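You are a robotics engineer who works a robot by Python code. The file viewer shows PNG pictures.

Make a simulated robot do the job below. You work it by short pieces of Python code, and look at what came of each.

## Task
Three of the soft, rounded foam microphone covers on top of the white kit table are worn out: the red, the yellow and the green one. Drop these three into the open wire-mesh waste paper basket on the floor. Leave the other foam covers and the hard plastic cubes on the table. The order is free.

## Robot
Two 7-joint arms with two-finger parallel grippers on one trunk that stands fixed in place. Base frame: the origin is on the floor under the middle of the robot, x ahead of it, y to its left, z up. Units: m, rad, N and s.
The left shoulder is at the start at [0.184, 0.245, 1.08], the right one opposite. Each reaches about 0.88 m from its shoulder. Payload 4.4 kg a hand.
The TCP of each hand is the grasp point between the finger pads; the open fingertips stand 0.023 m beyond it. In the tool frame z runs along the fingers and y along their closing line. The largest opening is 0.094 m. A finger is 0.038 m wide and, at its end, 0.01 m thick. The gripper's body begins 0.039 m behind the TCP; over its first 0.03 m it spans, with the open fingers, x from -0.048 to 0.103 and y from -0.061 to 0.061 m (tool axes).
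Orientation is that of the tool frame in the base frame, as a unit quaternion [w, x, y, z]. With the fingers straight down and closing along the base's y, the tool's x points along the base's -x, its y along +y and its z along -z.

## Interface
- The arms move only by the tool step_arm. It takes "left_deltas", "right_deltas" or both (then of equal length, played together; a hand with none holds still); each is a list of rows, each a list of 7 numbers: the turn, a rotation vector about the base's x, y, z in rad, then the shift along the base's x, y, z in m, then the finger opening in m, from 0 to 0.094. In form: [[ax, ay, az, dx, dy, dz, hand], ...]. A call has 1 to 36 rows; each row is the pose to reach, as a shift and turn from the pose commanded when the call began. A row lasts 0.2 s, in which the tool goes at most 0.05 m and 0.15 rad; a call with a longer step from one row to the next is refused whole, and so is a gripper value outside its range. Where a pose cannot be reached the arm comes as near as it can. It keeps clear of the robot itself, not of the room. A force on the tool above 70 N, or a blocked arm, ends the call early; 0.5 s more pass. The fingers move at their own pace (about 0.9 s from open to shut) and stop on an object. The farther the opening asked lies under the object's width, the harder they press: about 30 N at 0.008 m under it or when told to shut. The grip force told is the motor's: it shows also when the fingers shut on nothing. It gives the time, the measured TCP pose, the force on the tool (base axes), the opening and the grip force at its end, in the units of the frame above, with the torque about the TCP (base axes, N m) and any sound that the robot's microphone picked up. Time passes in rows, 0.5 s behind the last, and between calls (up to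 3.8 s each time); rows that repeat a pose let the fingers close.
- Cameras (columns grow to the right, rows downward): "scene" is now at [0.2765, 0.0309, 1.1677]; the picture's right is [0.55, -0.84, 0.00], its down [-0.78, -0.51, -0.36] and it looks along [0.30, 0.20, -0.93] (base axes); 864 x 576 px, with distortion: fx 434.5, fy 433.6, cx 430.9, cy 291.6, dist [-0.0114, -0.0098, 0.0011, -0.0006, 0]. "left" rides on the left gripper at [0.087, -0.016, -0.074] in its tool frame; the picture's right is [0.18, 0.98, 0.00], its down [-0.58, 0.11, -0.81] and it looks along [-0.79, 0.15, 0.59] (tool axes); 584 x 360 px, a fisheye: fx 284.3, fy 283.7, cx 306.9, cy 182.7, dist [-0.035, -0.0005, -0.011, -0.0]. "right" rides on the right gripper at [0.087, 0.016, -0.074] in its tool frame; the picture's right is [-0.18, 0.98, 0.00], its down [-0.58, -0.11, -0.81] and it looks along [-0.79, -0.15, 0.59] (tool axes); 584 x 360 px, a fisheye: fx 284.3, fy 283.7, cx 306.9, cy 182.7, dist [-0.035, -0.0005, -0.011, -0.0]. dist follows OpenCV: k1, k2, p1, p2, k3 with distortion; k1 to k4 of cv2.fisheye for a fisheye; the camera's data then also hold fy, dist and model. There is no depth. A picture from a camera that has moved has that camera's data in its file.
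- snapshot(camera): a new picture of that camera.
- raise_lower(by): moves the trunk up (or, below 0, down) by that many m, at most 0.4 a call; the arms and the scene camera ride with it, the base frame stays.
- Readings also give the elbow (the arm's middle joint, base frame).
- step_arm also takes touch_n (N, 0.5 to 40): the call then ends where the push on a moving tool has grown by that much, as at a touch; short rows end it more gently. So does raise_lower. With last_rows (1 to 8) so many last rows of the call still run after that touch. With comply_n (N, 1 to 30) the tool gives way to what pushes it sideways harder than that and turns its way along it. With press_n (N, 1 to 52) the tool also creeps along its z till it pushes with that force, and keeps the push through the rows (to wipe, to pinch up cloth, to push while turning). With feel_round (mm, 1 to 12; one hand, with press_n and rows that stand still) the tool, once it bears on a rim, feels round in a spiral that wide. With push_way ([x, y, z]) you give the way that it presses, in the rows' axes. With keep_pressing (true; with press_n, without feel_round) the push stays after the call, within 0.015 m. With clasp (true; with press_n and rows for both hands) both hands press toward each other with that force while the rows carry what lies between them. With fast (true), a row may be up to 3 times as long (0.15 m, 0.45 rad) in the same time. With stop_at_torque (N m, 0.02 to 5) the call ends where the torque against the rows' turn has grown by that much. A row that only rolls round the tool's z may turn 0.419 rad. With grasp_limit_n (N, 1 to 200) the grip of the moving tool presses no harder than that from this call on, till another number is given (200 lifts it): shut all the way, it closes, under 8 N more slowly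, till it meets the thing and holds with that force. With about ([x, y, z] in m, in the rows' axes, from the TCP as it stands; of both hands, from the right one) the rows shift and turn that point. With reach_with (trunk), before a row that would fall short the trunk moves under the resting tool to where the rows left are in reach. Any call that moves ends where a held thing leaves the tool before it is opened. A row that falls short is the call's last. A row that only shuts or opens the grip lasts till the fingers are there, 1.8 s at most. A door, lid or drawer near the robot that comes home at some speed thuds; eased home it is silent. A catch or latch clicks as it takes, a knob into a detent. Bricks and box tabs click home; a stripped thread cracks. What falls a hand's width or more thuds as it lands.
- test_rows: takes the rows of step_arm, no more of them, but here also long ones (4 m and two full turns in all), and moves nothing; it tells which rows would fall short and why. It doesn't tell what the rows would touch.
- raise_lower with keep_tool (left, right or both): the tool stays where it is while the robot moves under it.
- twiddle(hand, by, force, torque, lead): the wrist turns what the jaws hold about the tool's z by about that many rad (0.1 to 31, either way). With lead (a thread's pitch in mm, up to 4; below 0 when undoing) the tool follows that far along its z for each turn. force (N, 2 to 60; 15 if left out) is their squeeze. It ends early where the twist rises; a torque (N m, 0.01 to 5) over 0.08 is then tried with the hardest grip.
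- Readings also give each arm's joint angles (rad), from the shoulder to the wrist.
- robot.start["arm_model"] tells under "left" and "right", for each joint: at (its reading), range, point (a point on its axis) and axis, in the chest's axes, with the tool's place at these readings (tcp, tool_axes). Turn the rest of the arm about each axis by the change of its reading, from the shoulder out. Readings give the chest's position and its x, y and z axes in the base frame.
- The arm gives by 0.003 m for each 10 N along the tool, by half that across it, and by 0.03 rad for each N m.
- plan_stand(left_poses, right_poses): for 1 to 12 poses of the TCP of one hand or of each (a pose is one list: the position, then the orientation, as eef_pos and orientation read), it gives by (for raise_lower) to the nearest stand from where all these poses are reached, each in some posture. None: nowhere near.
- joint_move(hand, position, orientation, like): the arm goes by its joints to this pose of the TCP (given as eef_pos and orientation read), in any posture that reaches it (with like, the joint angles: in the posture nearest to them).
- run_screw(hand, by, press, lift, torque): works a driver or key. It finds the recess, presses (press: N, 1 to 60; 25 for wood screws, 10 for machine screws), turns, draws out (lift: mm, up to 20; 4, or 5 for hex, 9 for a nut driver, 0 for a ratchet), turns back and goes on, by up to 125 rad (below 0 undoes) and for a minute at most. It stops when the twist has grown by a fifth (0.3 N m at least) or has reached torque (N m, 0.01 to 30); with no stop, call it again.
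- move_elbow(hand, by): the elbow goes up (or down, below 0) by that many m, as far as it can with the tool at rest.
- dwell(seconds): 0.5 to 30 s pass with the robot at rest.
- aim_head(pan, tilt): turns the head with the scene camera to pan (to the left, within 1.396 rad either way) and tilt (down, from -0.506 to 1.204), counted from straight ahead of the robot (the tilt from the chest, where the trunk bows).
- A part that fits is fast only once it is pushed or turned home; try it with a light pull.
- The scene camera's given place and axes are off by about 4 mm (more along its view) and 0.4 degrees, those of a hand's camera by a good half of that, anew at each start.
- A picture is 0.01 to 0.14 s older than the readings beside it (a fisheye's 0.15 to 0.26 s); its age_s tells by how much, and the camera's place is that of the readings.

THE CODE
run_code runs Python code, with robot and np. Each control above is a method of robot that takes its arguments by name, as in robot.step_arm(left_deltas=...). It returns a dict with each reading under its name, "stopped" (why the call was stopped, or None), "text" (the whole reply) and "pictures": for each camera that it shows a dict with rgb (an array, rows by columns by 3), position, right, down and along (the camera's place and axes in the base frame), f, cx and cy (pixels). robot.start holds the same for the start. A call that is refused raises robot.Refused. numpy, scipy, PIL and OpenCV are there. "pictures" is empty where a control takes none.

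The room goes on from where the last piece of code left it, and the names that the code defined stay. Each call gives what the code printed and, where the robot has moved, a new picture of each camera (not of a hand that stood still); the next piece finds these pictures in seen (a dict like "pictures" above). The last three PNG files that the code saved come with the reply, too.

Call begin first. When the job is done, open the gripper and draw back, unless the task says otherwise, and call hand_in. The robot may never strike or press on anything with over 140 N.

Request:
begin()

```text
The code runs in /workdir/runs/start0.
t: 0.0
left_eef_pos: [0.4166, 0.4949, 0.6103]
left_orientation: [0.0, 0.0, 1.0, 0.0]
left_wrist_force: [0.0, 0.1, -0.1]
left_wrist_torque: [0.01, -0.01, -0.01]
left_gripper_width: 0.094
left_grasp_force: 0.1
left_joint angles: [0.049, 0.635, 0.311, 1.941, 0.691, -1.545, -0.002]
left_elbow: [0.0713, 0.4714, 0.8042]
right_eef_pos: [0.5857, -0.0422, 0.5502]
right_orientation: [-0.001, 0.0, 1.0, -0.001]
right_wrist_force: [-0.4, -0.3, -0.1]
right_wrist_torque: [0.02, 0.03, 0.05]
right_gripper_width: 0.094
right_grasp_force: 0.1
right_joint angles: [1.253, 0.588, -1.274, 1.522, -2.297, 1.281, -1.873]
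right_elbow: [0.466, -0.3469, 0.8299]
trunk travel left (down, up): [-0.1, 0.288]
chest position: [0.1657, -0.001, 1.0915]
chest axes: [[0.8521, 0.0, -0.5234], [0.0, 1.0, 0.0], [0.5234, 0.0, 0.8521]]
head pan, tilt: [0.579, 1.201]
at 0 s; pictures: scene, right, left
```

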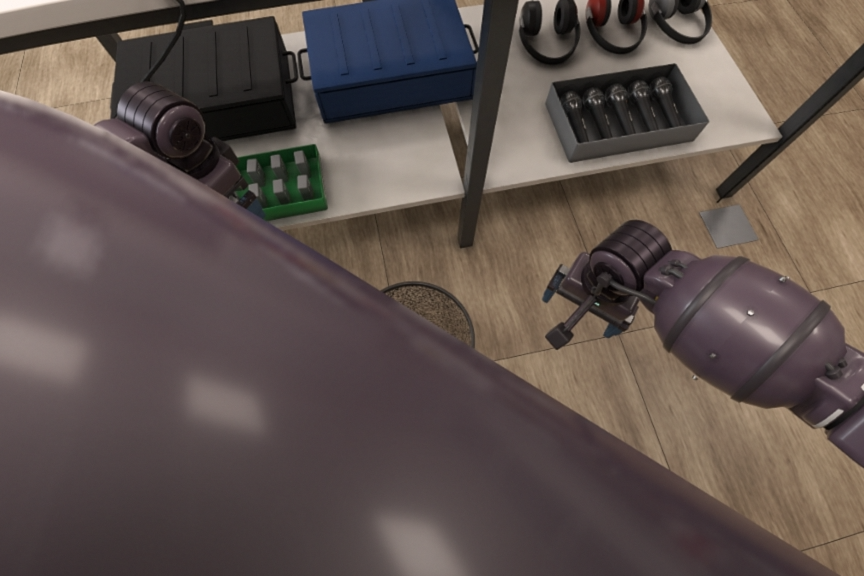

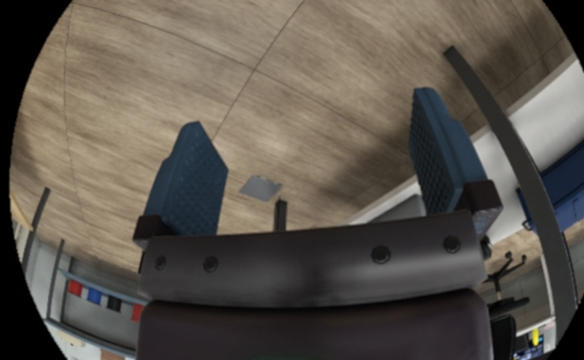

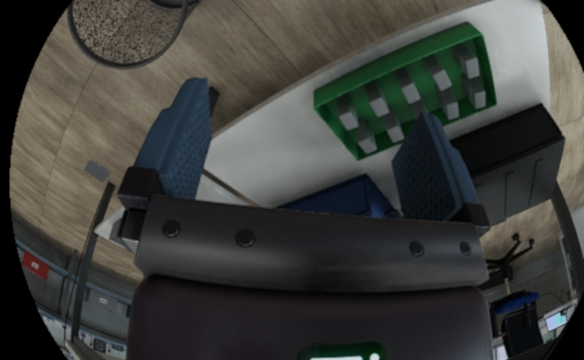

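```python
import numpy as np
from PIL import Image
print(robot.start.keys())
print(robot.start['arm_model'])
def save(p,name,scale=1):
    im=Image.fromarray(p['rgb'].astype(np.uint8))
    if scale!=1: im=im.resize((int(im.width*scale),int(im.height*scale)),Image.LANCZOS)
    im.save(name)
r=robot.aim_head(pan=0.5,tilt=0.2)
print(r['text'])
print({k:v for k,v in r['pictures'].get('scene',{}).items() if k!='rgb'})
```

```text
dict_keys(['stopped', 'text', 't', 'left_eef_pos', 'left_orientation', 'left_wrist_force', 'left_wrist_torque', 'left_gripper_width', 'left_grasp_force', 'left_joint angles', 'left_elbow', 'right_eef_pos', 'right_orientation', 'right_wrist_force', 'right_wrist_torque', 'right_gripper_width', 'right_grasp_force', 'right_joint angles', 'right_elbow', 'trunk travel left (down, up)', 'chest position', 'chest axes', 'head pan, tilt', 'pictures', 'arm_model'])
{'left': {'at': [0.04887, 0.63547, 0.30997, 1.94133, 0.69045, -1.54479, -0.00122], 'range': [[-1.15192, 2.96706], [-0.40143, 2.56563], [-2.56563, 2.56563], [0.03491, 2.51327], [-2.86234, 2.86234], [-2.00713, 2.00713], [-3.00197, 3.00197]], 'point': [[0.02, 0.1708, 0.0], [0.0211, 0.2448, 0.0], [0.0263, 0.3114, -0.0902], [0.0683, 0.4742, -0.2937], [0.1763, 0.4945, -0.2595], [0.3796, 0.4948, -0.1417], [0.4084, 0.4948, -0.1886]], 'axis': [[0.0, -0.9553, -0.2955], [0.9988, -0.0144, 0.0467], [-0.0462, -0.5932, 0.8037], [0.32, -0.771, -0.5507], [-0.8654, -0.0013, -0.5011], [0.0011, -1.0, 0.0006], [-0.5234, -0.0001, 0.8521]], 'slides': [False, False, False, False, False, False, False], 'tcp': [0.4644, 0.4949, -0.2798], 'tool_axes': [[-0.8521, 0.0, -0.5234], [0.0, 1.0, 0.0001], [0.5234, 0.0001, -0.8521]]}, 'right': {'at': [1.25262, 0.588, -1.27357, 1.5221, -2.2972, 1.28037, -1.87256], 'range': [[-1.15192, 2.96706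], [-0.40143, 2.56563], [-2.56563, 2.56563], [0.03491, 2.51327], [-2.86234, 2.86234], [-2.00713, 2.00713], [-3.00197, 3.00197]], 'point': [[0.02, -0.1708, 0.0], [0.0408, -0.2403, 0.0143], [0.143, -0.2808, -0.0084], [0.3928, -0.3456, -0.0643], [0.4646, -0.2573, -0.0812], [0.5571, -0.0424, -0.1037], [0.5859, -0.0425, -0.1506]], 'axis': [[0.0, -0.9553, 0.2955], [-0.3129, -0.2807, -0.9074], [0.9107, -0.36, -0.2026], [0.2201, 0.0077, 0.9754], [0.3935, 0.9143, -0.0961], [-0.8135, 0.2976, -0.4997], [0.523, -0.0015, -0.8523]], 'slides': [False, False, False, False, False, False, False], 'tcp': [0.6418, -0.0427, -0.2418], 'tool_axes': [[-0.8523, 0.0004, -0.523], [0.0011, 1.0, -0.0011], [0.523, -0.0015, -0.8523]]}}
t: 1.7
left_eef_pos: [0.4166, 0.4949, 0.6103]
left_orientation: [0.0, 0.0, 1.0, 0.0]
left_wrist_force: [-0.2, -0.6, 0.8]
left_wrist_torque: [0.0, 0.0, 0.04]
left_gripper_width: 0.094
left_grasp_force: 0.0
left_joint angles: [0.049, 0.635, 0.311, 1.941, 0.691, -1.545, -0.002]
left_elbow: [0.0713, 0.4714, 0.8042]
right_eef_pos: [0.5857, -0.0422, 0.5502]
right_orientation: [-0.001, 0.0, 1.0, -0.001]
right_wrist_force: [-0.5, 0.6, 0.0]
right_wrist_torque: [-0.04, 0.02, 0.0]
right_gripper_width: 0.094
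right_grasp_force: 0.1
right_joint angles: [1.253, 0.588, -1.274, 1.522, -2.297, 1.281, -1.873]
right_elbow: [0.466, -0.3469, 0.8299]
trunk travel left (down, up): [-0.1, 0.288]
chest position: [0.1657, -0.001, 1.0915]
chest axes: [[0.8521, 0.0, -0.5234], [0.0, 1.0, 0.0], [0.5234, 0.0, 0.8521]]
head pan, tilt: [0.499, 0.201]
{}
at 2 s; pictures: scene
```

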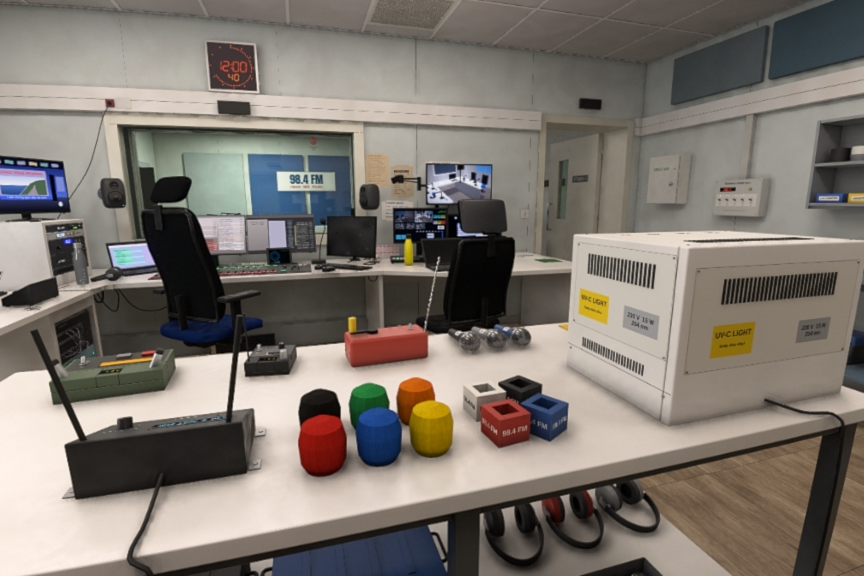

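```python
def cam(p): return {k:(np.round(v,4).tolist() if isinstance(v,(np.ndarray,list)) else v) for k,v in p.items() if k!='rgb'}
print(cam(seen['scene']))
S1=seen['scene']
Image.fromarray(S1['rgb']).crop((260,340,600,500)).resize((1360,640),Image.LANCZOS).save('a.png')
r=robot.aim_head(pan=0.5,tilt=0.6)
r=robot.snapshot(camera='scene')
print(r.keys())
S2=r['pictures']['scene']; print(cam(S2))
print(cam(robot.start['pictures']['scene']));print(cam(robot.start['pictures']['left']));print(cam(robot.start['pictures']['right']))
```

```text
{'position': [0.3123, 0.0451, 1.25], 'right': [0.4783, -0.8782, 0.0], 'down': [-0.1746, -0.0951, -0.98], 'along': [0.8607, 0.4688, -0.1988], 'f': 434.5, 'cx': 430.9, 'cy': 291.6, 'fy': 433.6, 'dist': [-0.0114, -0.0098, 0.0011, -0.0006, 0.0], 'model': 'radial', 'age_s': 0.048}
dict_keys(['stopped', 'text', 'taken', 'pictures'])
{'position': [0.308, 0.0428, 1.2129], 'right': [0.4783, -0.8782, 0.0], 'down': [-0.4947, -0.2694, -0.8263], 'along': [0.7256, 0.3952, -0.5633], 'f': 434.5, 'cx': 430.9, 'cy': 291.6, 'fy': 433.6, 'dist': [-0.0114, -0.0098, 0.0011, -0.0006, 0.0], 'model': 'radial', 'age_s': 0.022}
{'position': [0.2765, 0.0309, 1.1677], 'right': [0.5478, -0.8366, 0.0], 'down': [-0.7798, -0.5105, -0.3624], 'along': [0.3032, 0.1985, -0.932], 'f': 434.5, 'cx': 430.9, 'cy': 291.6, 'fy': 433.6, 'dist': [-0.0114, -0.0098, 0.0011, -0.0006, 0.0], 'model': 'radial', 'age_s': 0.039}
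{'position': [0.329, 0.4788, 0.6843], 'right': [-0.1848, 0.9828, 0.001], 'down': [0.581, 0.1084, 0.8067], 'along': [0.7927, 0.1496, -0.591], 'f': 284.3, 'cx': 306.9, 'cy': 182.7, 'fy': 283.7, 'dist': [-0.035, -0.0005, -0.011, -0.0], 'model': 'fisheye', 'age_s': 0.241}
{'position': [0.5006, -0.0261, 0.6236], 'right': [0.1834, 0.983, -0.0023], 'down': [0.5816, -0.1066, 0.8064], 'along': [0.7925, -0.1492, -0.5913], 'f': 284.3, 'cx': 306.9, 'cy': 182.7, 'fy': 283.7, 'dist': [-0.035, -0.0005, -0.011, -0.0], 'model': 'fisheye', 'age_s': 0.176}
at 3 s; pictures: scene, a.png
```

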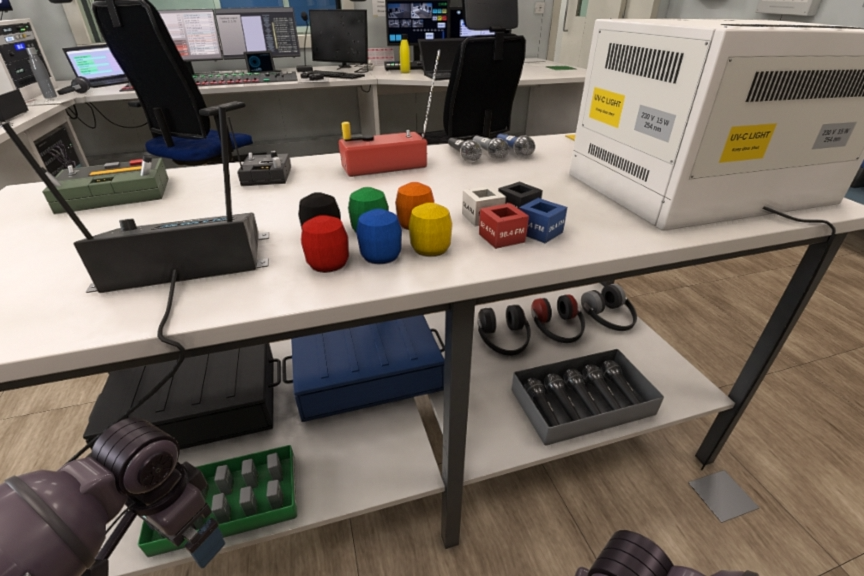

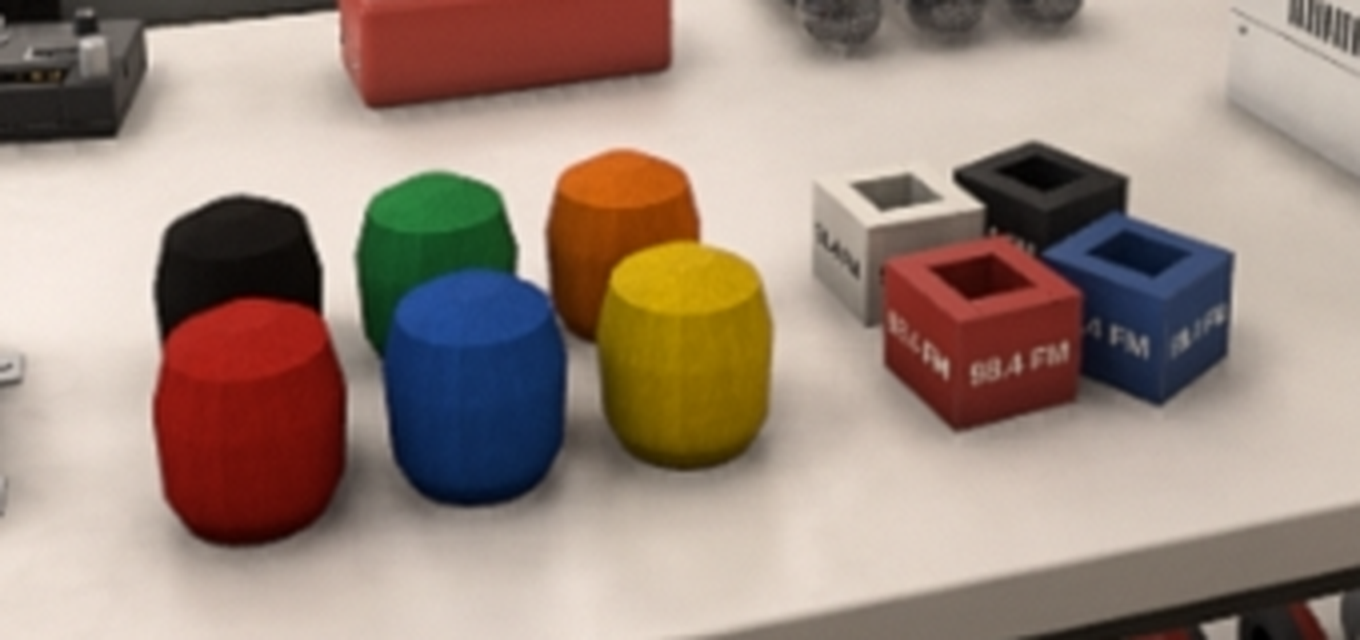

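```python
import cv2
from scipy.spatial.transform import Rotation as Rot
def K(p): return np.array([[p['f'],0,p['cx']],[0,p['fy'],p['cy']],[0,0,1.]])
def ray(p,u,v):
    pt=np.array([[[u,v]]],float)
    if p['model']=='fisheye': n=cv2.fisheye.undistortPoints(pt,K(p),np.array(p['dist'],float))[0,0]
    else: n=cv2.undistortPoints(pt,K(p),np.array(p['dist'],float))[0,0]
    d=n[0]*np.array(p['right'])+n[1]*np.array(p['down'])+np.array(p['along'])
    return np.array(p['position'],float),d/np.linalg.norm(d)
def onz(p,u,v,z):
    o,d=ray(p,u,v); return o+d*(z-o[2])/d[2]
def proj(p,X):
    X=np.atleast_2d(np.array(X,float))-np.array(p['position'])
    c=np.stack([X@np.array(p['right']),X@np.array(p['down']),X@np.array(p['along'])],1)
    if p['model']=='fisheye':
        r=np.hypot(c[:,0],c[:,1]); th=np.arctan2(r,c[:,2]); k=p['dist']
        td=th*(1+k[0]*th**2+k[1]*th**4+k[2]*th**6+k[3]*th**8)
        return np.stack([p['f']*td*c[:,0]/r+p['cx'],p['fy']*td*c[:,1]/r+p['cy']],1)
    return cv2.projectPoints(c,np.zeros(3),np.zeros(3),K(p),np.array(p['dist'],float))[0][:,0]
def tri(obs):
    A=np.zeros((3,3));b=np.zeros(3)
    for p,u,v in obs:
        o,d=ray(p,u,v);M=np.eye(3)-np.outer(d,d);A+=M;b+=M@o
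    X=np.linalg.solve(A,b)
    return X,[np.round(proj(p,X)[0]-[u,v],1) for p,u,v in obs]
S0=robot.start['pictures']['scene']
np.set_printoptions(precision=4,suppress=True)
print('mid leg',onz(S2,451,546,0),onz(S0,466,246,0))
print('right leg',onz(S2,703,463,0),onz(S0,722,198,0))
for z in [0.85,0.9,0.95,1.0]:
    print(z,[onz(S2,u,v,z) for u,v in [(0,364),(460,281),(850,207)]], onz(S2,325,266,z))
print('basket',[ (z,onz(S0,415,283,z),onz(S0,474,335,z)) for z in (0.25,0.3,0.35)])
L0=robot.start['pictures']['left']
Image.fromarray(S0['rgb']).crop((340,240,540,380)).resize((1000,700),Image.LANCZOS).save('a.png')
Image.fromarray(L0['rgb']).crop((40,0,240,120)).resize((1000,600),Image.LANCZOS).save('b.png')
```

```text
mid leg [0.8357 0.2689 0.    ] [0.8376 0.2721 0.    ]
right leg [ 1.4374 -0.3208  0.    ] [ 1.4326 -0.3198  0.    ]
0.85 [array([0.3892, 0.6821, 0.85  ]), array([0.8223, 0.272 , 0.85  ]), array([ 1.4934, -0.3395,  0.85  ])] [0.7582 0.4839 0.85  ]
0.9 [array([0.378, 0.594, 0.9  ]), array([0.7515, 0.2404, 0.9   ]), array([ 1.3301, -0.2869,  0.9   ])] [0.6962 0.4231 0.9   ]
0.95 [array([0.3668, 0.5059, 0.95  ]), array([0.6806, 0.2088, 0.95  ]), array([ 1.1667, -0.2342,  0.95  ])] [0.6342 0.3623 0.95  ]
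1.0 [array([0.3557, 0.4178, 1.    ]), array([0.6097, 0.1772, 1.    ]), array([ 1.0034, -0.1815,  1.    ])] [0.5721 0.3016 1.    ]
basket [(0.25, array([0.5728, 0.2683, 0.25  ]), array([0.5414, 0.0919, 0.25  ])), (0.3, array([0.5567, 0.2554, 0.3   ]), array([0.527 , 0.0886, 0.3   ])), (0.35, array([0.5405, 0.2424, 0.35  ]), array([0.5125, 0.0853, 0.35  ]))]
at 3 s; pictures: a.png, b.png
```

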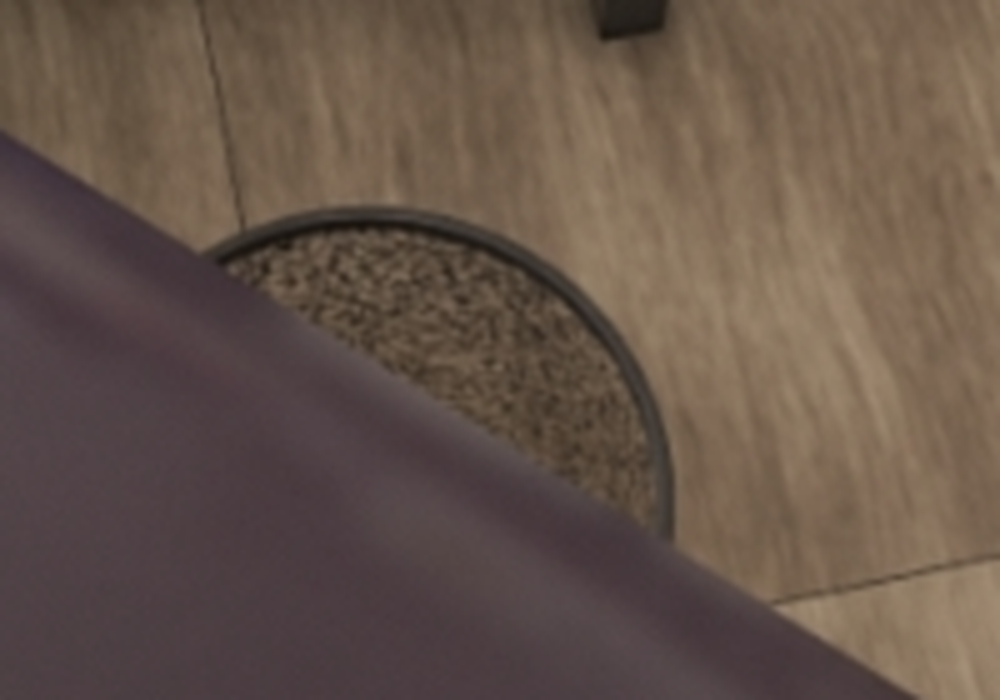

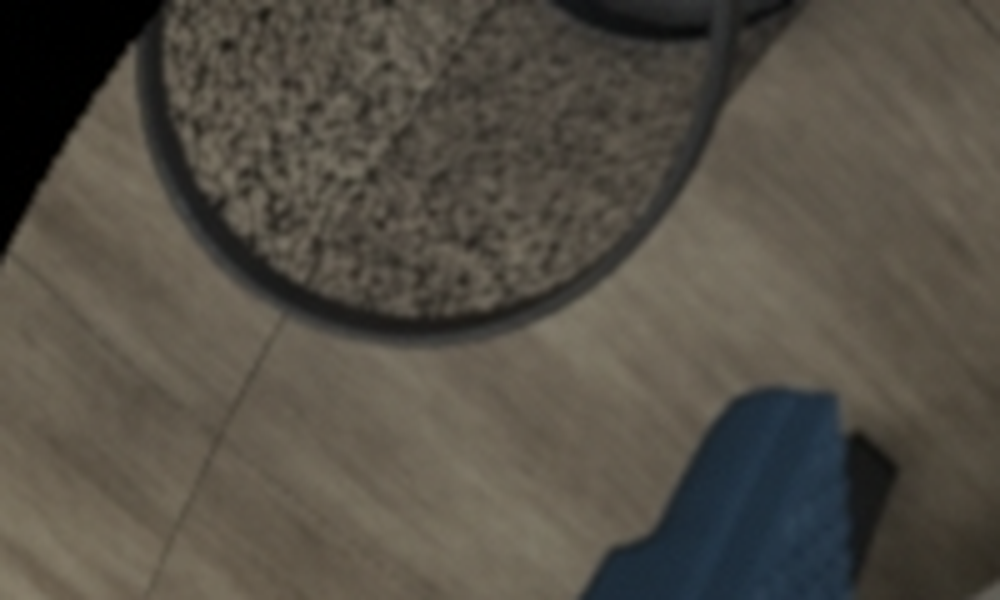

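```python
from scipy.optimize import least_squares
s0=[(340+x/5,240+y/5) for x,y in [(210,262),(280,226),(370,213),(470,232),(560,285),(625,365),(660,450),(666,520)]]
l0=[(40+x/5,y/5) for x,y in [(150,30),(155,110),(190,200),(260,285),(350,328),(430,335),(540,305),(640,225),(700,130),(728,30)]]
def res(q):
    out=[]
    for p,pts in ((S0,s0),(L0,l0)):
        for u,v in pts:
            X=onz(p,u,v,q[2]); out.append(np.hypot(X[0]-q[0],X[1]-q[1])-q[3])
    return out
f=least_squares(res,[0.45,0.2,0.3,0.13]);print(f.x,np.round(f.fun,4))
print(robot.plan_stand(left_poses=[[0.69,0.42,1.05,0,0,1,0],[0.69,0.42,0.95,0,0,1,0]]))
```

```text
[0.4569 0.1943 0.2781 0.1263] [-0.0016  0.0006  0.0006 -0.0003 -0.0011 -0.0017  0.0001  0.001   0.0001
 -0.0008 -0.0014  0.002   0.0019  0.0007 -0.0008 -0.0012  0.0002  0.0017]
{'stopped': None, 'text': 'by: 0.0', 'by': 0.0, 'pictures': {}}
at 3 s; pictures: scene
```

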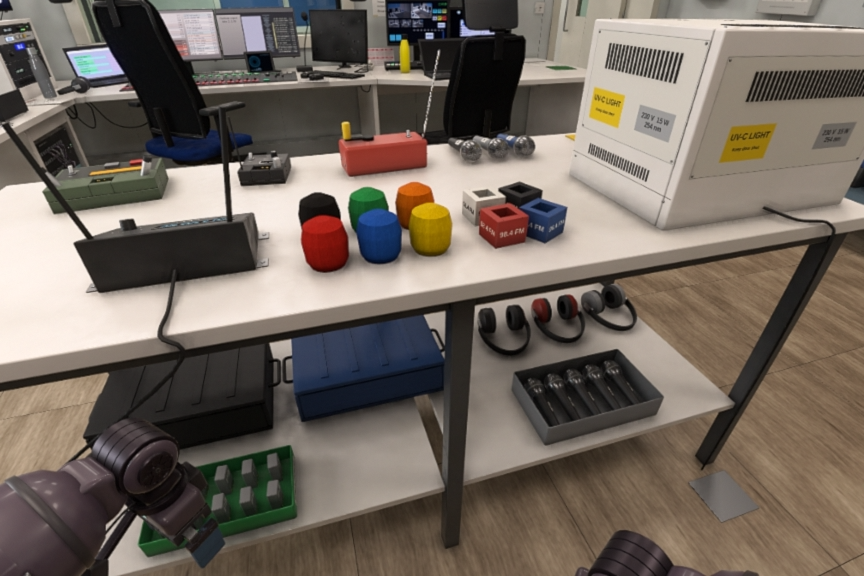

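```python
state=dict(robot.start)
def upd(r):
    for k,v in r.items():
        if k not in('pictures',): state[k]=v
    return r
def q2R(q): return Rot.from_quat([q[1],q[2],q[3],q[0]])
def R2q(R): x=R.as_quat(); return [x[3],x[0],x[1],x[2]]
def pose(h): return np.array(state[h+'_eef_pos'],float),q2R(state[h+'_orientation'])
def rows_to(h,wps,grip,step=0.035,astep=0.11,hold=1):
    p0,R0=pose(h); rows=[]; pc,Rc=p0,R0
    for p,R in wps:
        p=np.array(p,float); R=Rc if R is None else R
        rv=(R*Rc.inv()).as_rotvec()
        n=max(1,int(np.ceil(max(np.linalg.norm(p-pc)/step,np.linalg.norm(rv)/astep))))
        for i in range(1,n+1):
            Ri=Rot.from_rotvec(rv*i/n)*Rc; pi=pc+(p-pc)*i/n
            rows.append(list((Ri*R0.inv()).as_rotvec())+list(pi-p0)+[grip])
        pc,Rc=p,R
    rows+= [rows[-1]]*hold
    return [[float(x) for x in r] for r in rows]
def brief(r,h):
    print('stopped',r['stopped'],'| pos',r[h+'_eef_pos'],'q',r[h+'_orientation'],'F',r[h+'_wrist_force'],'w',r[h+'_gripper_width'],'gf',r[h+'_grasp_force'],'elbow',r[h+'_elbow'],'j',r[h+'_joint angles'])
    known=('t:','left_','right_','trunk travel','chest ','head pan')
    for l in r['text'].split('\n'):
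        if not l.startswith(known): print('  >>',l)
def go(h,wps,grip,step=0.035,astep=0.11,hold=1,**kw):
    rows=rows_to(h,wps,grip,step,astep,hold)
    r=upd(robot.step_arm(**{h+'_deltas':rows},**kw)); brief(r,h); return r
def test(h,wps,grip=0.094):
    rows=rows_to(h,wps,grip,0.1,0.3,0)
    print(robot.test_rows(**{h+'_deltas':rows})['text'])
test('left',[([0.33,0.38,0.65],None)])
test('left',[([0.33,0.38,0.65],None),([0.38,0.36,0.8],None)])
```

```text
every row is in reach
left hand would fall short: row 4 (row 4: joint 4 at its end (1 is at the shoulder); short by 0.069 m and 0.0 rad; the last pose is in reach with the trunk moved by 0.05 m; with reach_with the robot looks for a place from which the rows are in reach)
at 3 s; pictures: scene
```

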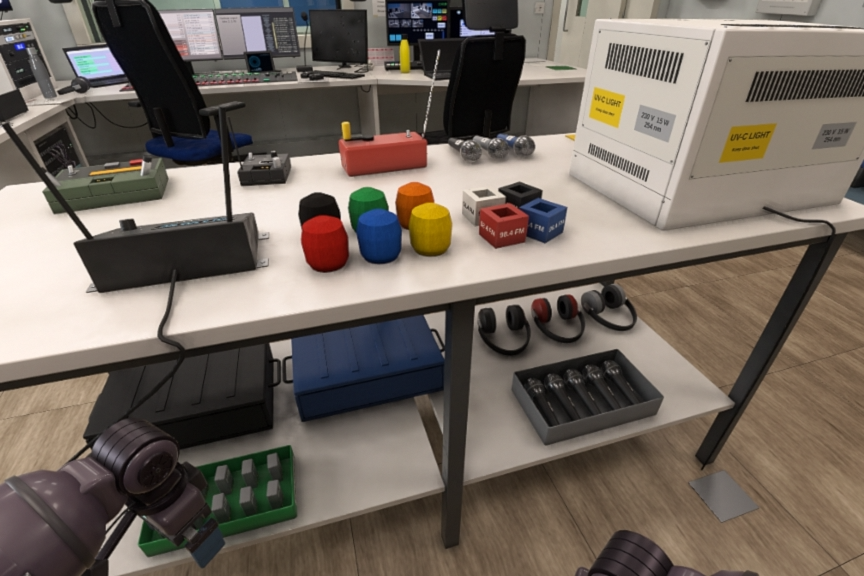

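```python
test('left',[([0.38,0.35,0.62],None)])
r=go('left',[([0.38,0.35,0.62],None)],0.094)
print(r['text'])
```

```text
every row is in reach
stopped None | pos [0.3773, 0.3506, 0.6198] q [0.001, 0.0, 1.0, 0.001] F [0.1, -0.2, 0.4] w 0.094 gf 0.1 elbow [0.0392, 0.4201, 0.7849] j [0.003, 0.485, 0.068, 2.238, 0.445, -1.651, 0.246]
  >> left joints allow a turn about the tool's z of: [4.363, -1.571]
t: 4.3
left_eef_pos: [0.3773, 0.3506, 0.6198]
left_orientation: [0.001, 0.0, 1.0, 0.001]
left_wrist_force: [0.1, -0.2, 0.4]
left_wrist_torque: [-0.02, 0.03, -0.03]
left_gripper_width: 0.094
left_grasp_force: 0.1
left_joint angles: [0.003, 0.485, 0.068, 2.238, 0.445, -1.651, 0.246]
left_elbow: [0.0392, 0.4201, 0.7849]
right_eef_pos: [0.5858, -0.0421, 0.5502]
right_orientation: [-0.001, 0.0, 1.0, -0.001]
right_wrist_force: [-0.4, -0.4, 0.6]
right_wrist_torque: [-0.01, 0.02, 0.0]
right_gripper_width: 0.094
right_grasp_force: 0.1
right_joint angles: [1.253, 0.588, -1.274, 1.522, -2.297, 1.281, -1.873]
right_elbow: [0.4696, -0.3471, 0.8291]
left joints allow a turn about the tool's z of: [4.363, -1.571]
trunk travel left (down, up): [-0.1, 0.288]
chest position: [0.1658, -0.0009, 1.0915]
chest axes: [[0.8521, 0.0, -0.5234], [0.0, 1.0, -0.0001], [0.5234, 0.0001, 0.8521]]
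head pan, tilt: [0.499, 0.599]
at 4 s; pictures: scene, left
```

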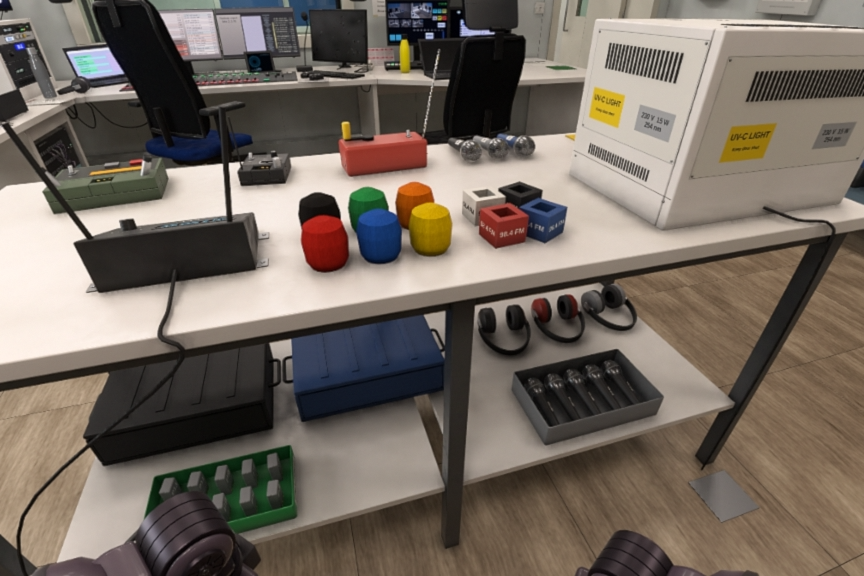

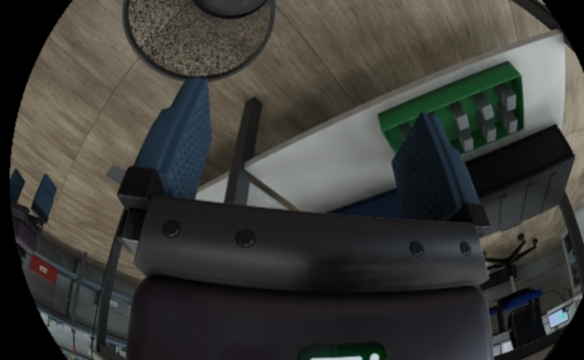

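```python
L1=seen['left']
r=upd(robot.raise_lower(by=0.28)); print(r['text'])
S3=robot.snapshot(camera='scene')['pictures']['scene']; print(cam(S3))
```

```text
t: 8.2
left_eef_pos: [0.379, 0.3494, 0.899]
left_orientation: [0.002, 0.0, 1.0, 0.001]
left_wrist_force: [0.8, -0.3, 0.5]
left_wrist_torque: [-0.02, 0.03, 0.01]
left_gripper_width: 0.094
left_grasp_force: 0.0
left_joint angles: [-0.105, 0.536, -0.159, 1.925, 0.513, -1.695, 0.283]
left_elbow: [0.0414, 0.4347, 1.0446]
right_eef_pos: [0.586, -0.0415, 0.8289]
right_orientation: [-0.001, 0.001, 1.0, -0.001]
right_wrist_force: [-0.8, 0.1, 0.6]
right_wrist_torque: [0.03, -0.01, 0.04]
right_gripper_width: 0.094
right_grasp_force: 0.0
right_joint angles: [1.035, 0.26, -1.587, 0.892, -1.82, 1.004, -2.211]
right_elbow: [0.3887, -0.2519, 1.1828]
trunk travel left (down, up): [-0.38, 0.008]
chest position: [0.0304, 0.0, 1.3704]
chest axes: [[1.0, 0.0, -0.0011], [0.0, 1.0, 0.0001], [0.0011, -0.0001, 1.0]]
head pan, tilt: [0.499, 0.599]
{'position': [0.1357, 0.0427, 1.5162], 'right': [0.4783, -0.8782, -0.0001], 'down': [-0.4949, -0.2694, -0.8262], 'along': [0.7255, 0.3952, -0.5634], 'f': 434.5, 'cx': 430.9, 'cy': 291.6, 'fy': 433.6, 'dist': [-0.0114, -0.0098, 0.0011, -0.0006, 0.0], 'model': 'radial', 'age_s': 0.031}
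at 8 s; pictures: scene, right, left
```

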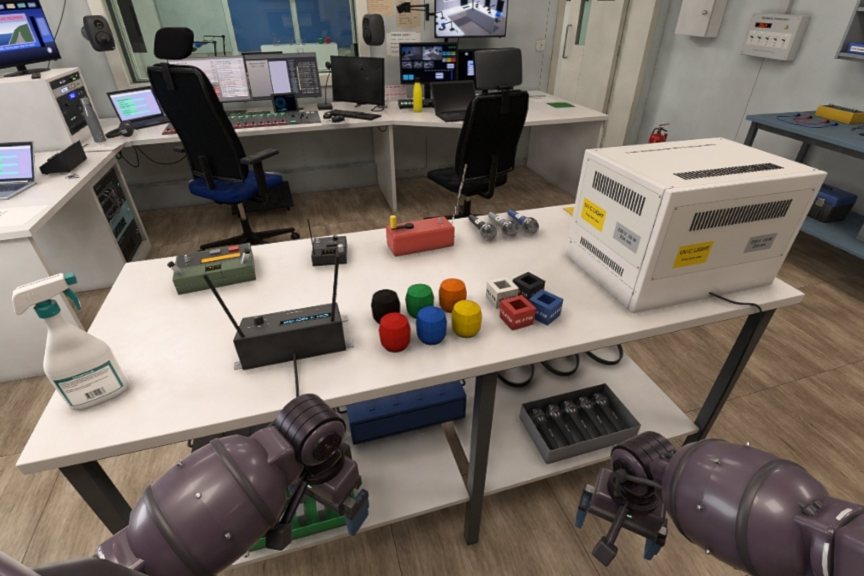

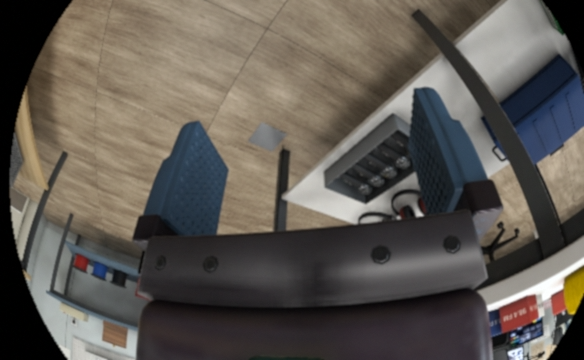

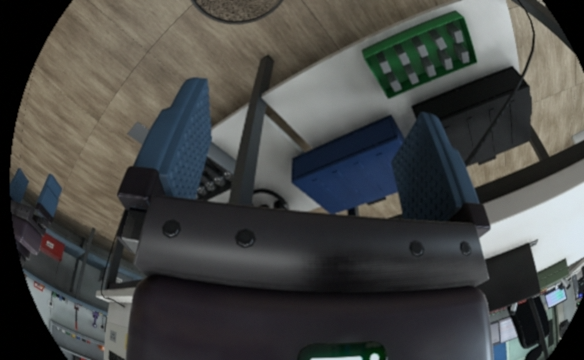

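```python
def crop(p,box,s,name):
    Image.fromarray(p['rgb']).crop(box).resize((int((box[2]-box[0])*s),int((box[3]-box[1])*s)),Image.BICUBIC).save(name)
crop(S2,(280,160,580,290),5,'a.png')
crop(S3,(330,250,580,370),6,'b.png')
```

```text
at 8 s; pictures: a.png, b.png
```

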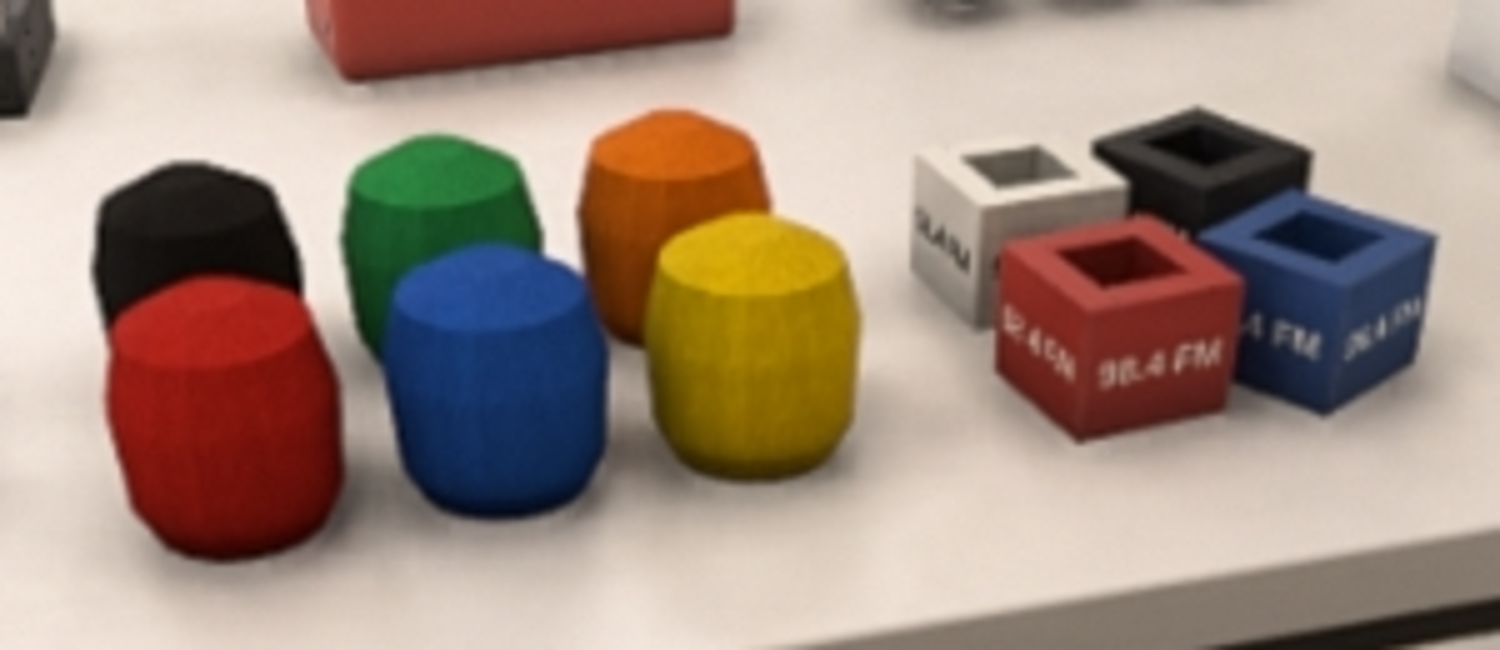

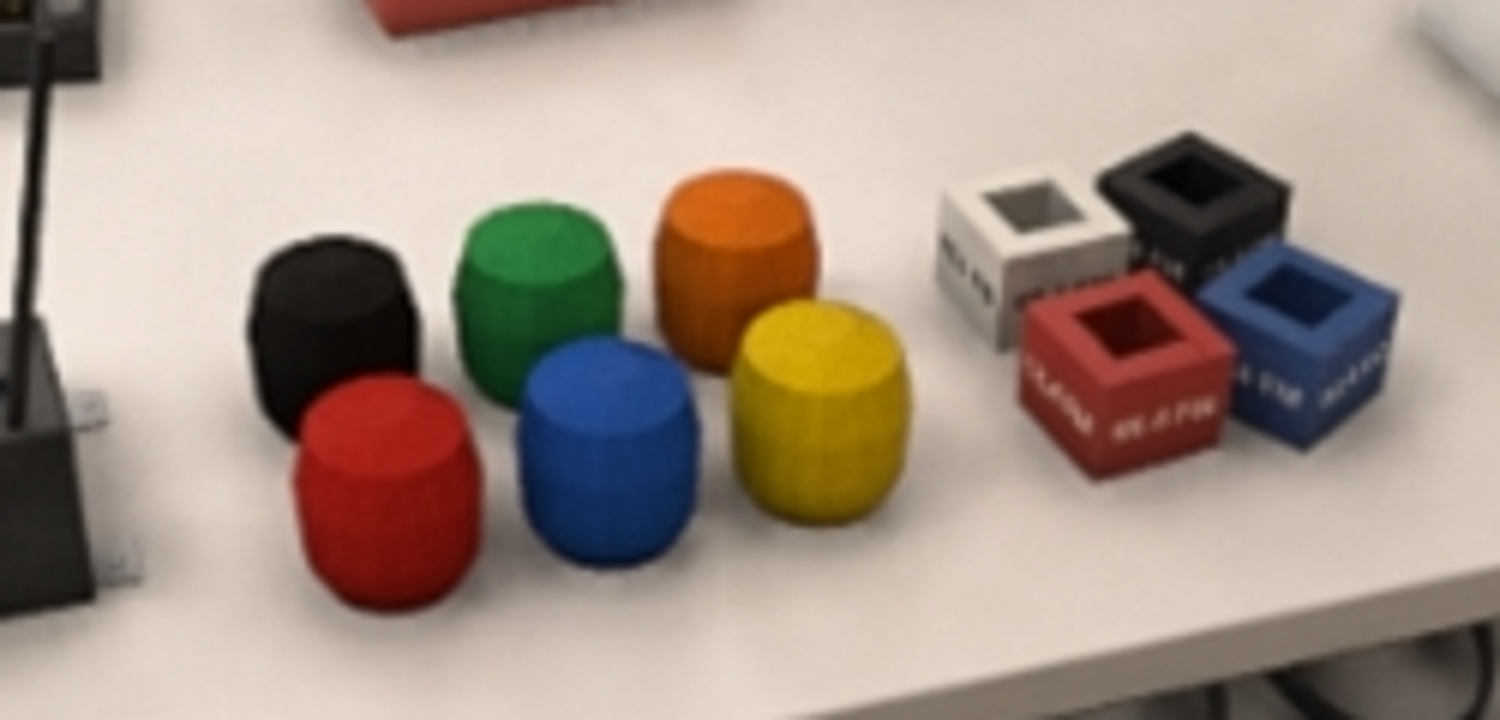

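```python
A=lambda x,y:(S2,280+x/5-0.5,160+y/5-0.5)
B=lambda x,y:(S3,330+x/6-0.5,250+y/6-0.5)
for n,a,b in [('redcube bot',(1080,441),(1098,481)),('bluecube bot',(1327,413),(1305,451)),('white bot',(977,328),(1003,350)),('redcube top',(1088,308),(1103,372)),('blk top',(1197,108),(1190,132)),
 ('red top',(212,322),(385,426)),('blue top',(490,290),(610,387)),('yellow top',(752,256),(821,346)),('green top',(437,176),(540,244)),('orange top',(675,150),(738,211)),('black top',(185,203),(332,280))]:
    print(n,*tri([A(*a),B(*b)]))
print('antenna tip R',tri([(S2,222,107),(S3,338,243)]), tri([(S1,239,315),(S3,338,243)]))
print('antenna base R',tri([(S2,229,220),(S3,333,320)]))
print('antenna tip L',tri([(S1,34,331),(S3,206,276)]))
crop(S3,(180,200,400,400),5,'a.png')
```

```text
redcube bot [0.9301 0.2562 0.8612] [array([ 0.6, -0.1]), array([-0.4,  0.1])]
bluecube bot [0.987  0.1886 0.8624] [array([0.1, 0. ]), array([-0.1, -0. ])]
white bot [0.9916 0.3209 0.8626] [array([ 0.7, -0.2]), array([-0.5,  0.1])]
redcube top [0.9462 0.2638 0.9019] [array([ 0.3, -0. ]), array([-0.2,  0. ])]
blk top [1.12   0.2867 0.9118] [array([ 0.3, -0. ]), array([-0.2, -0. ])]
red top [0.7533 0.4717 0.9299] [array([ 0., -0.]), array([-0.,  0.])]
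blue top [0.8127 0.4112 0.9298] [array([ 0.2, -0.1]), array([-0.2,  0.1])]
yellow top [0.8751 0.3535 0.929 ] [array([-0.,  0.]), array([ 0., -0.])]
green top [0.8837 0.482  0.9288] [array([ 0.3, -0.1]), array([-0.2,  0.1])]
orange top [0.9452 0.4231 0.928 ] [array([-0.,  0.]), array([ 0., -0.])]
black top [0.8205 0.5398 0.9305] [array([ 0.3, -0.2]), array([-0.2,  0.1])]
antenna tip R (array([0.7319, 0.5915, 1.0939]), [array([ 5.2, -3.9]), array([-3.4,  2.7])]) (array([0.7318, 0.5911, 1.0929]), [array([ 5.3, -4.1]), array([-3.2,  3.2])])
antenna base R (array([0.6741, 0.573 , 0.947 ]), [array([ 0.5, -0.4]), array([-0.3,  0.3])])
antenna tip L (array([0.524 , 0.718 , 1.0979]), [array([ 0.1, -0.1]), array([-0.,  0.])])
at 8 s; pictures: a.png
```

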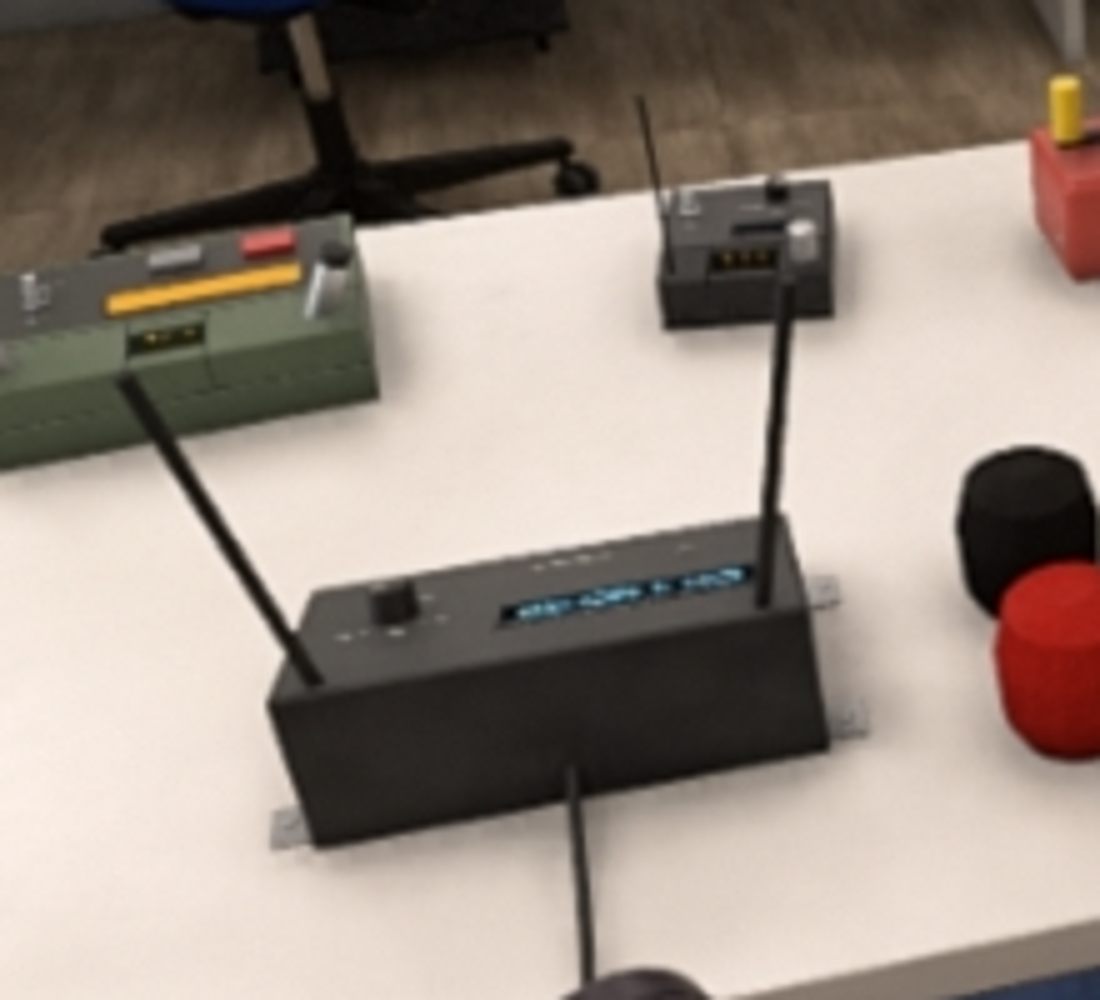

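```python
print('antenna tip R',tri([(S2,222,107),(S3,337,256)]), tri([(S1,239,315),(S3,337,256)]))
C={'red':(0.7533,0.4717),'blue':(0.8127,0.4112),'yellow':(0.8751,0.3535),'green':(0.8837,0.482),'orange':(0.9452,0.4231),'black':(0.8205,0.5398)}
print('edge',[onz(S3,u,v,0.862) for u,v in [(17,464),(480,366),(803,294)]],'spray',onz(S3,97,395,0.862))
Rdown=q2R([0,0,1,0])
def Ryaw(deg,tiltv=(0,0,0)): return Rot.from_rotvec(np.radians(tiltv))*Rot.from_euler('z',deg,degrees=True)*Rdown
for n in ['red','yellow','green']:
    for yaw in (-44,136):
        print(n,yaw,robot.plan_stand(left_poses=[list(C[n])+[z]+R2q(Ryaw(yaw)) for z in (0.912,1.02)])['text'])
test('left',[([0.5,0.25,1.0],None),([0.5,0.25,1.0],Ryaw(136))])
test('left',[([0.5,0.25,1.0],None),([0.5,0.25,1.0],Ryaw(-44))])
upd(robot.aim_head(pan=-0.6,tilt=0.8))
```

```text
antenna tip R (array([0.6941, 0.5542, 1.0988]), [array([-0.,  0.]), array([ 0., -0.])]) (array([0.6931, 0.5529, 1.1   ]), [array([-0.2,  0.1]), array([ 0.1, -0.1])])
edge [array([0.1785, 0.8738, 0.862 ]), array([0.7801, 0.2743, 0.862 ]), array([ 1.4492, -0.3842,  0.862 ])] spray [0.3379 0.9118 0.862 ]
red -44 by: -0.3
red 136 by: -0.3
yellow -44 by: None
yellow 136 by: None
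green -44 by: None
green 136 by: None
every row is in reach
every row is in reach
at 10 s; pictures: scene
```

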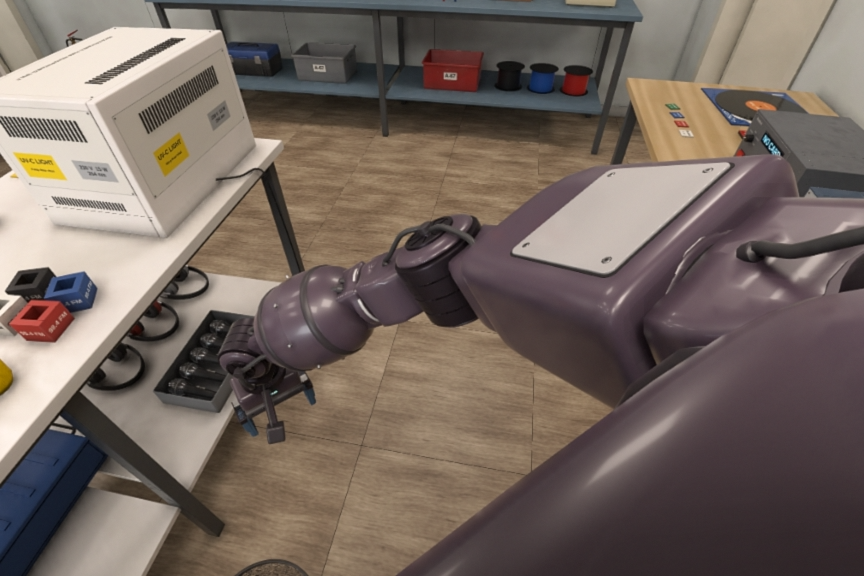

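```python
test('right',[([0.45,-0.32,0.9],None)])
r=go('right',[([0.45,-0.32,0.9],None)],0.094)
test('left',[([0.5,0.25,0.95],None),([0.55,0.27,1.08],None)])
r=go('left',[([0.5,0.25,0.95],None),([0.55,0.27,1.08],None)],0.094)
upd(robot.aim_head(pan=0.45,tilt=0.65));
```

```text
every row is in reach
stopped None | pos [0.4496, -0.3196, 0.9009] q [-0.001, 0.001, 1.0, -0.001] F [0.7, 0.4, 1.2] w 0.094 gf 0.1 elbow [0.2967, -0.5293, 1.2923] j [0.956, 1.107, -1.688, 1.785, -1.988, 0.878, -2.094]
  >> right joints allow a turn about the tool's z of: [5.934, -1.047]
every row is in reach
stopped None | pos [0.5519, 0.2693, 1.0802] q [-0.002, 0.0, 1.0, 0.002] F [-0.3, -0.3, 0.0] w 0.094 gf 0.1 elbow [0.2734, 0.4531, 1.146] j [0.562, 0.693, -0.431, 1.761, 0.904, -1.915, 0.656]
  >> left joints allow a turn about the tool's z of: [3.84, -2.443]
at 17 s; pictures: scene, right, left
```

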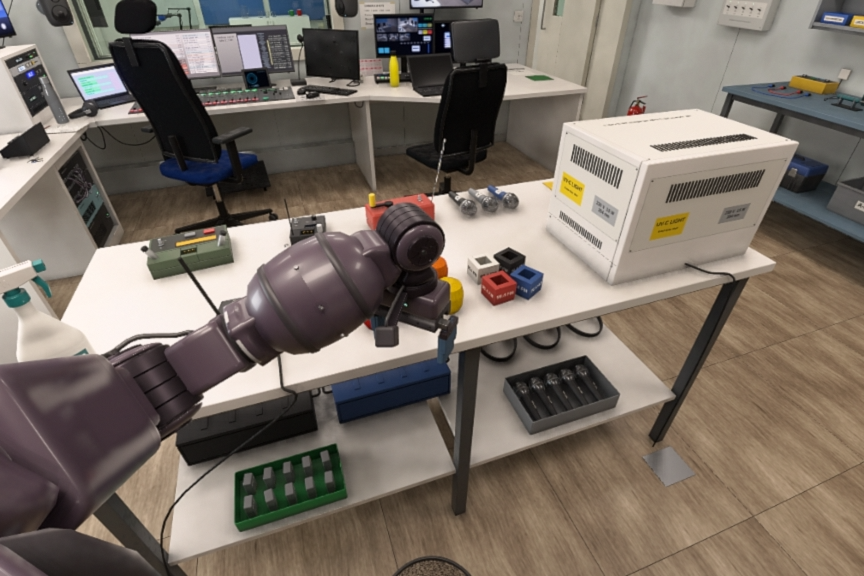

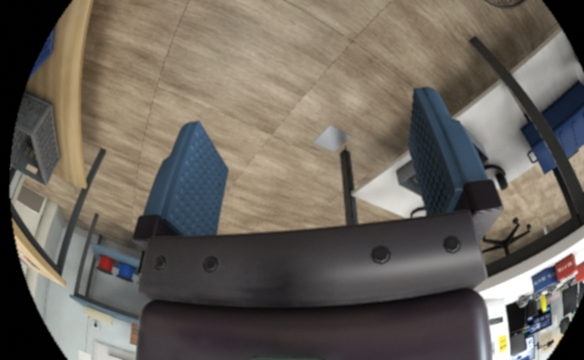

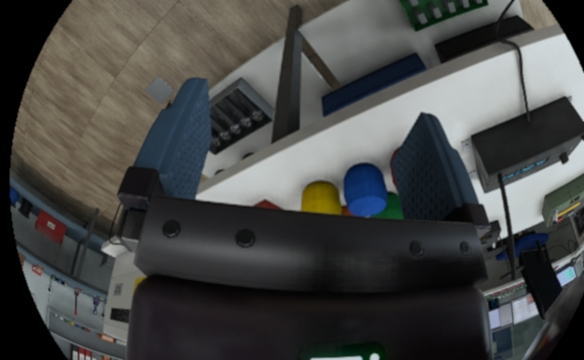

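```python
AM=robot.start['arm_model']['left']
def fk(q,chest=None):
    cp,cR=chest if chest else (np.array(state['chest position']),np.array(state['chest axes']).T)
    R=np.eye(3);t=np.zeros(3);pts=[]
    for i in range(7):
        p=np.array(AM['point'][i]);a=np.array(AM['axis'][i]);a/=np.linalg.norm(a)
        pts.append(cp+cR@(R@p+t))
        Ri=Rot.from_rotvec(a*(q[i]-AM['at'][i])).as_matrix()
        t=t+R@(p-Ri@p);R=R@Ri
    return cp+cR@(R@np.array(AM['tcp'])+t), cR@R@np.array(AM['tool_axes']).T, np.array(pts)
p,R,pts=fk(state['left_joint angles']);print(p,R,pts)
r=go('left',[([0.56,0.27,1.02],Ryaw(0,(0,-25,0)))],0.094)
r=upd(robot.raise_lower(by=-0.30,keep_tool='left'));print(r['text'])
```

```text
[0.5514 0.2693 1.08  ] [[-1.     -0.0003 -0.001 ]
 [-0.0003  1.      0.0028]
 [ 0.001   0.0027 -1.    ]] [[0.0506 0.1701 1.372 ]
 [0.0623 0.2431 1.3752]
 [0.1174 0.3101 1.304 ]
 [0.2732 0.4517 1.1446]
 [0.3762 0.4038 1.1632]
 [0.5516 0.2688 1.242 ]
 [0.5515 0.2689 1.187 ]]
stopped None | pos [0.56, 0.2699, 1.0211] q [0.219, -0.001, 0.976, -0.003] F [-0.5, 0.2, -0.3] w 0.094 gf 0.0 elbow [0.2161, 0.4751, 1.1241] j [0.389, 0.744, -0.52, 1.869, 0.572, -1.421, 0.705]
  >> left joints allow a turn about the tool's z of: [5.236, -3.142]
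t: 23.1
left_eef_pos: [0.5602, 0.2704, 1.0215]
left_orientation: [0.219, -0.001, 0.976, -0.003]
left_wrist_force: [-0.1, -0.2, 0.0]
left_wrist_torque: [-0.02, 0.03, -0.02]
left_gripper_width: 0.094
left_grasp_force: 0.1
left_joint angles: [1.196, 1.265, 0.019, 2.491, 1.393, -2.011, 1.185]
left_elbow: [0.4197, 0.5511, 0.9746]
right_eef_pos: [0.4489, -0.3199, 0.6011]
right_orientation: [-0.001, 0.002, 1.0, -0.001]
right_wrist_force: [0.1, -0.9, -0.4]
right_wrist_torque: [-0.01, 0.01, 0.0]
right_gripper_width: 0.094
right_grasp_force: 0.1
right_joint angles: [0.927, 1.424, -1.203, 2.203, -2.368, 1.026, -1.876]
right_elbow: [0.3426, -0.5835, 0.9612]
trunk travel left (down, up): [-0.08, 0.308]
chest position: [0.1801, 0.0001, 1.0722]
chest axes: [[0.8145, 0.0, -0.5802], [0.0, 1.0, 0.0], [0.5802, 0.0, 0.8145]]
head pan, tilt: [0.452, 0.648]
at 23 s; pictures: scene, right, left
```

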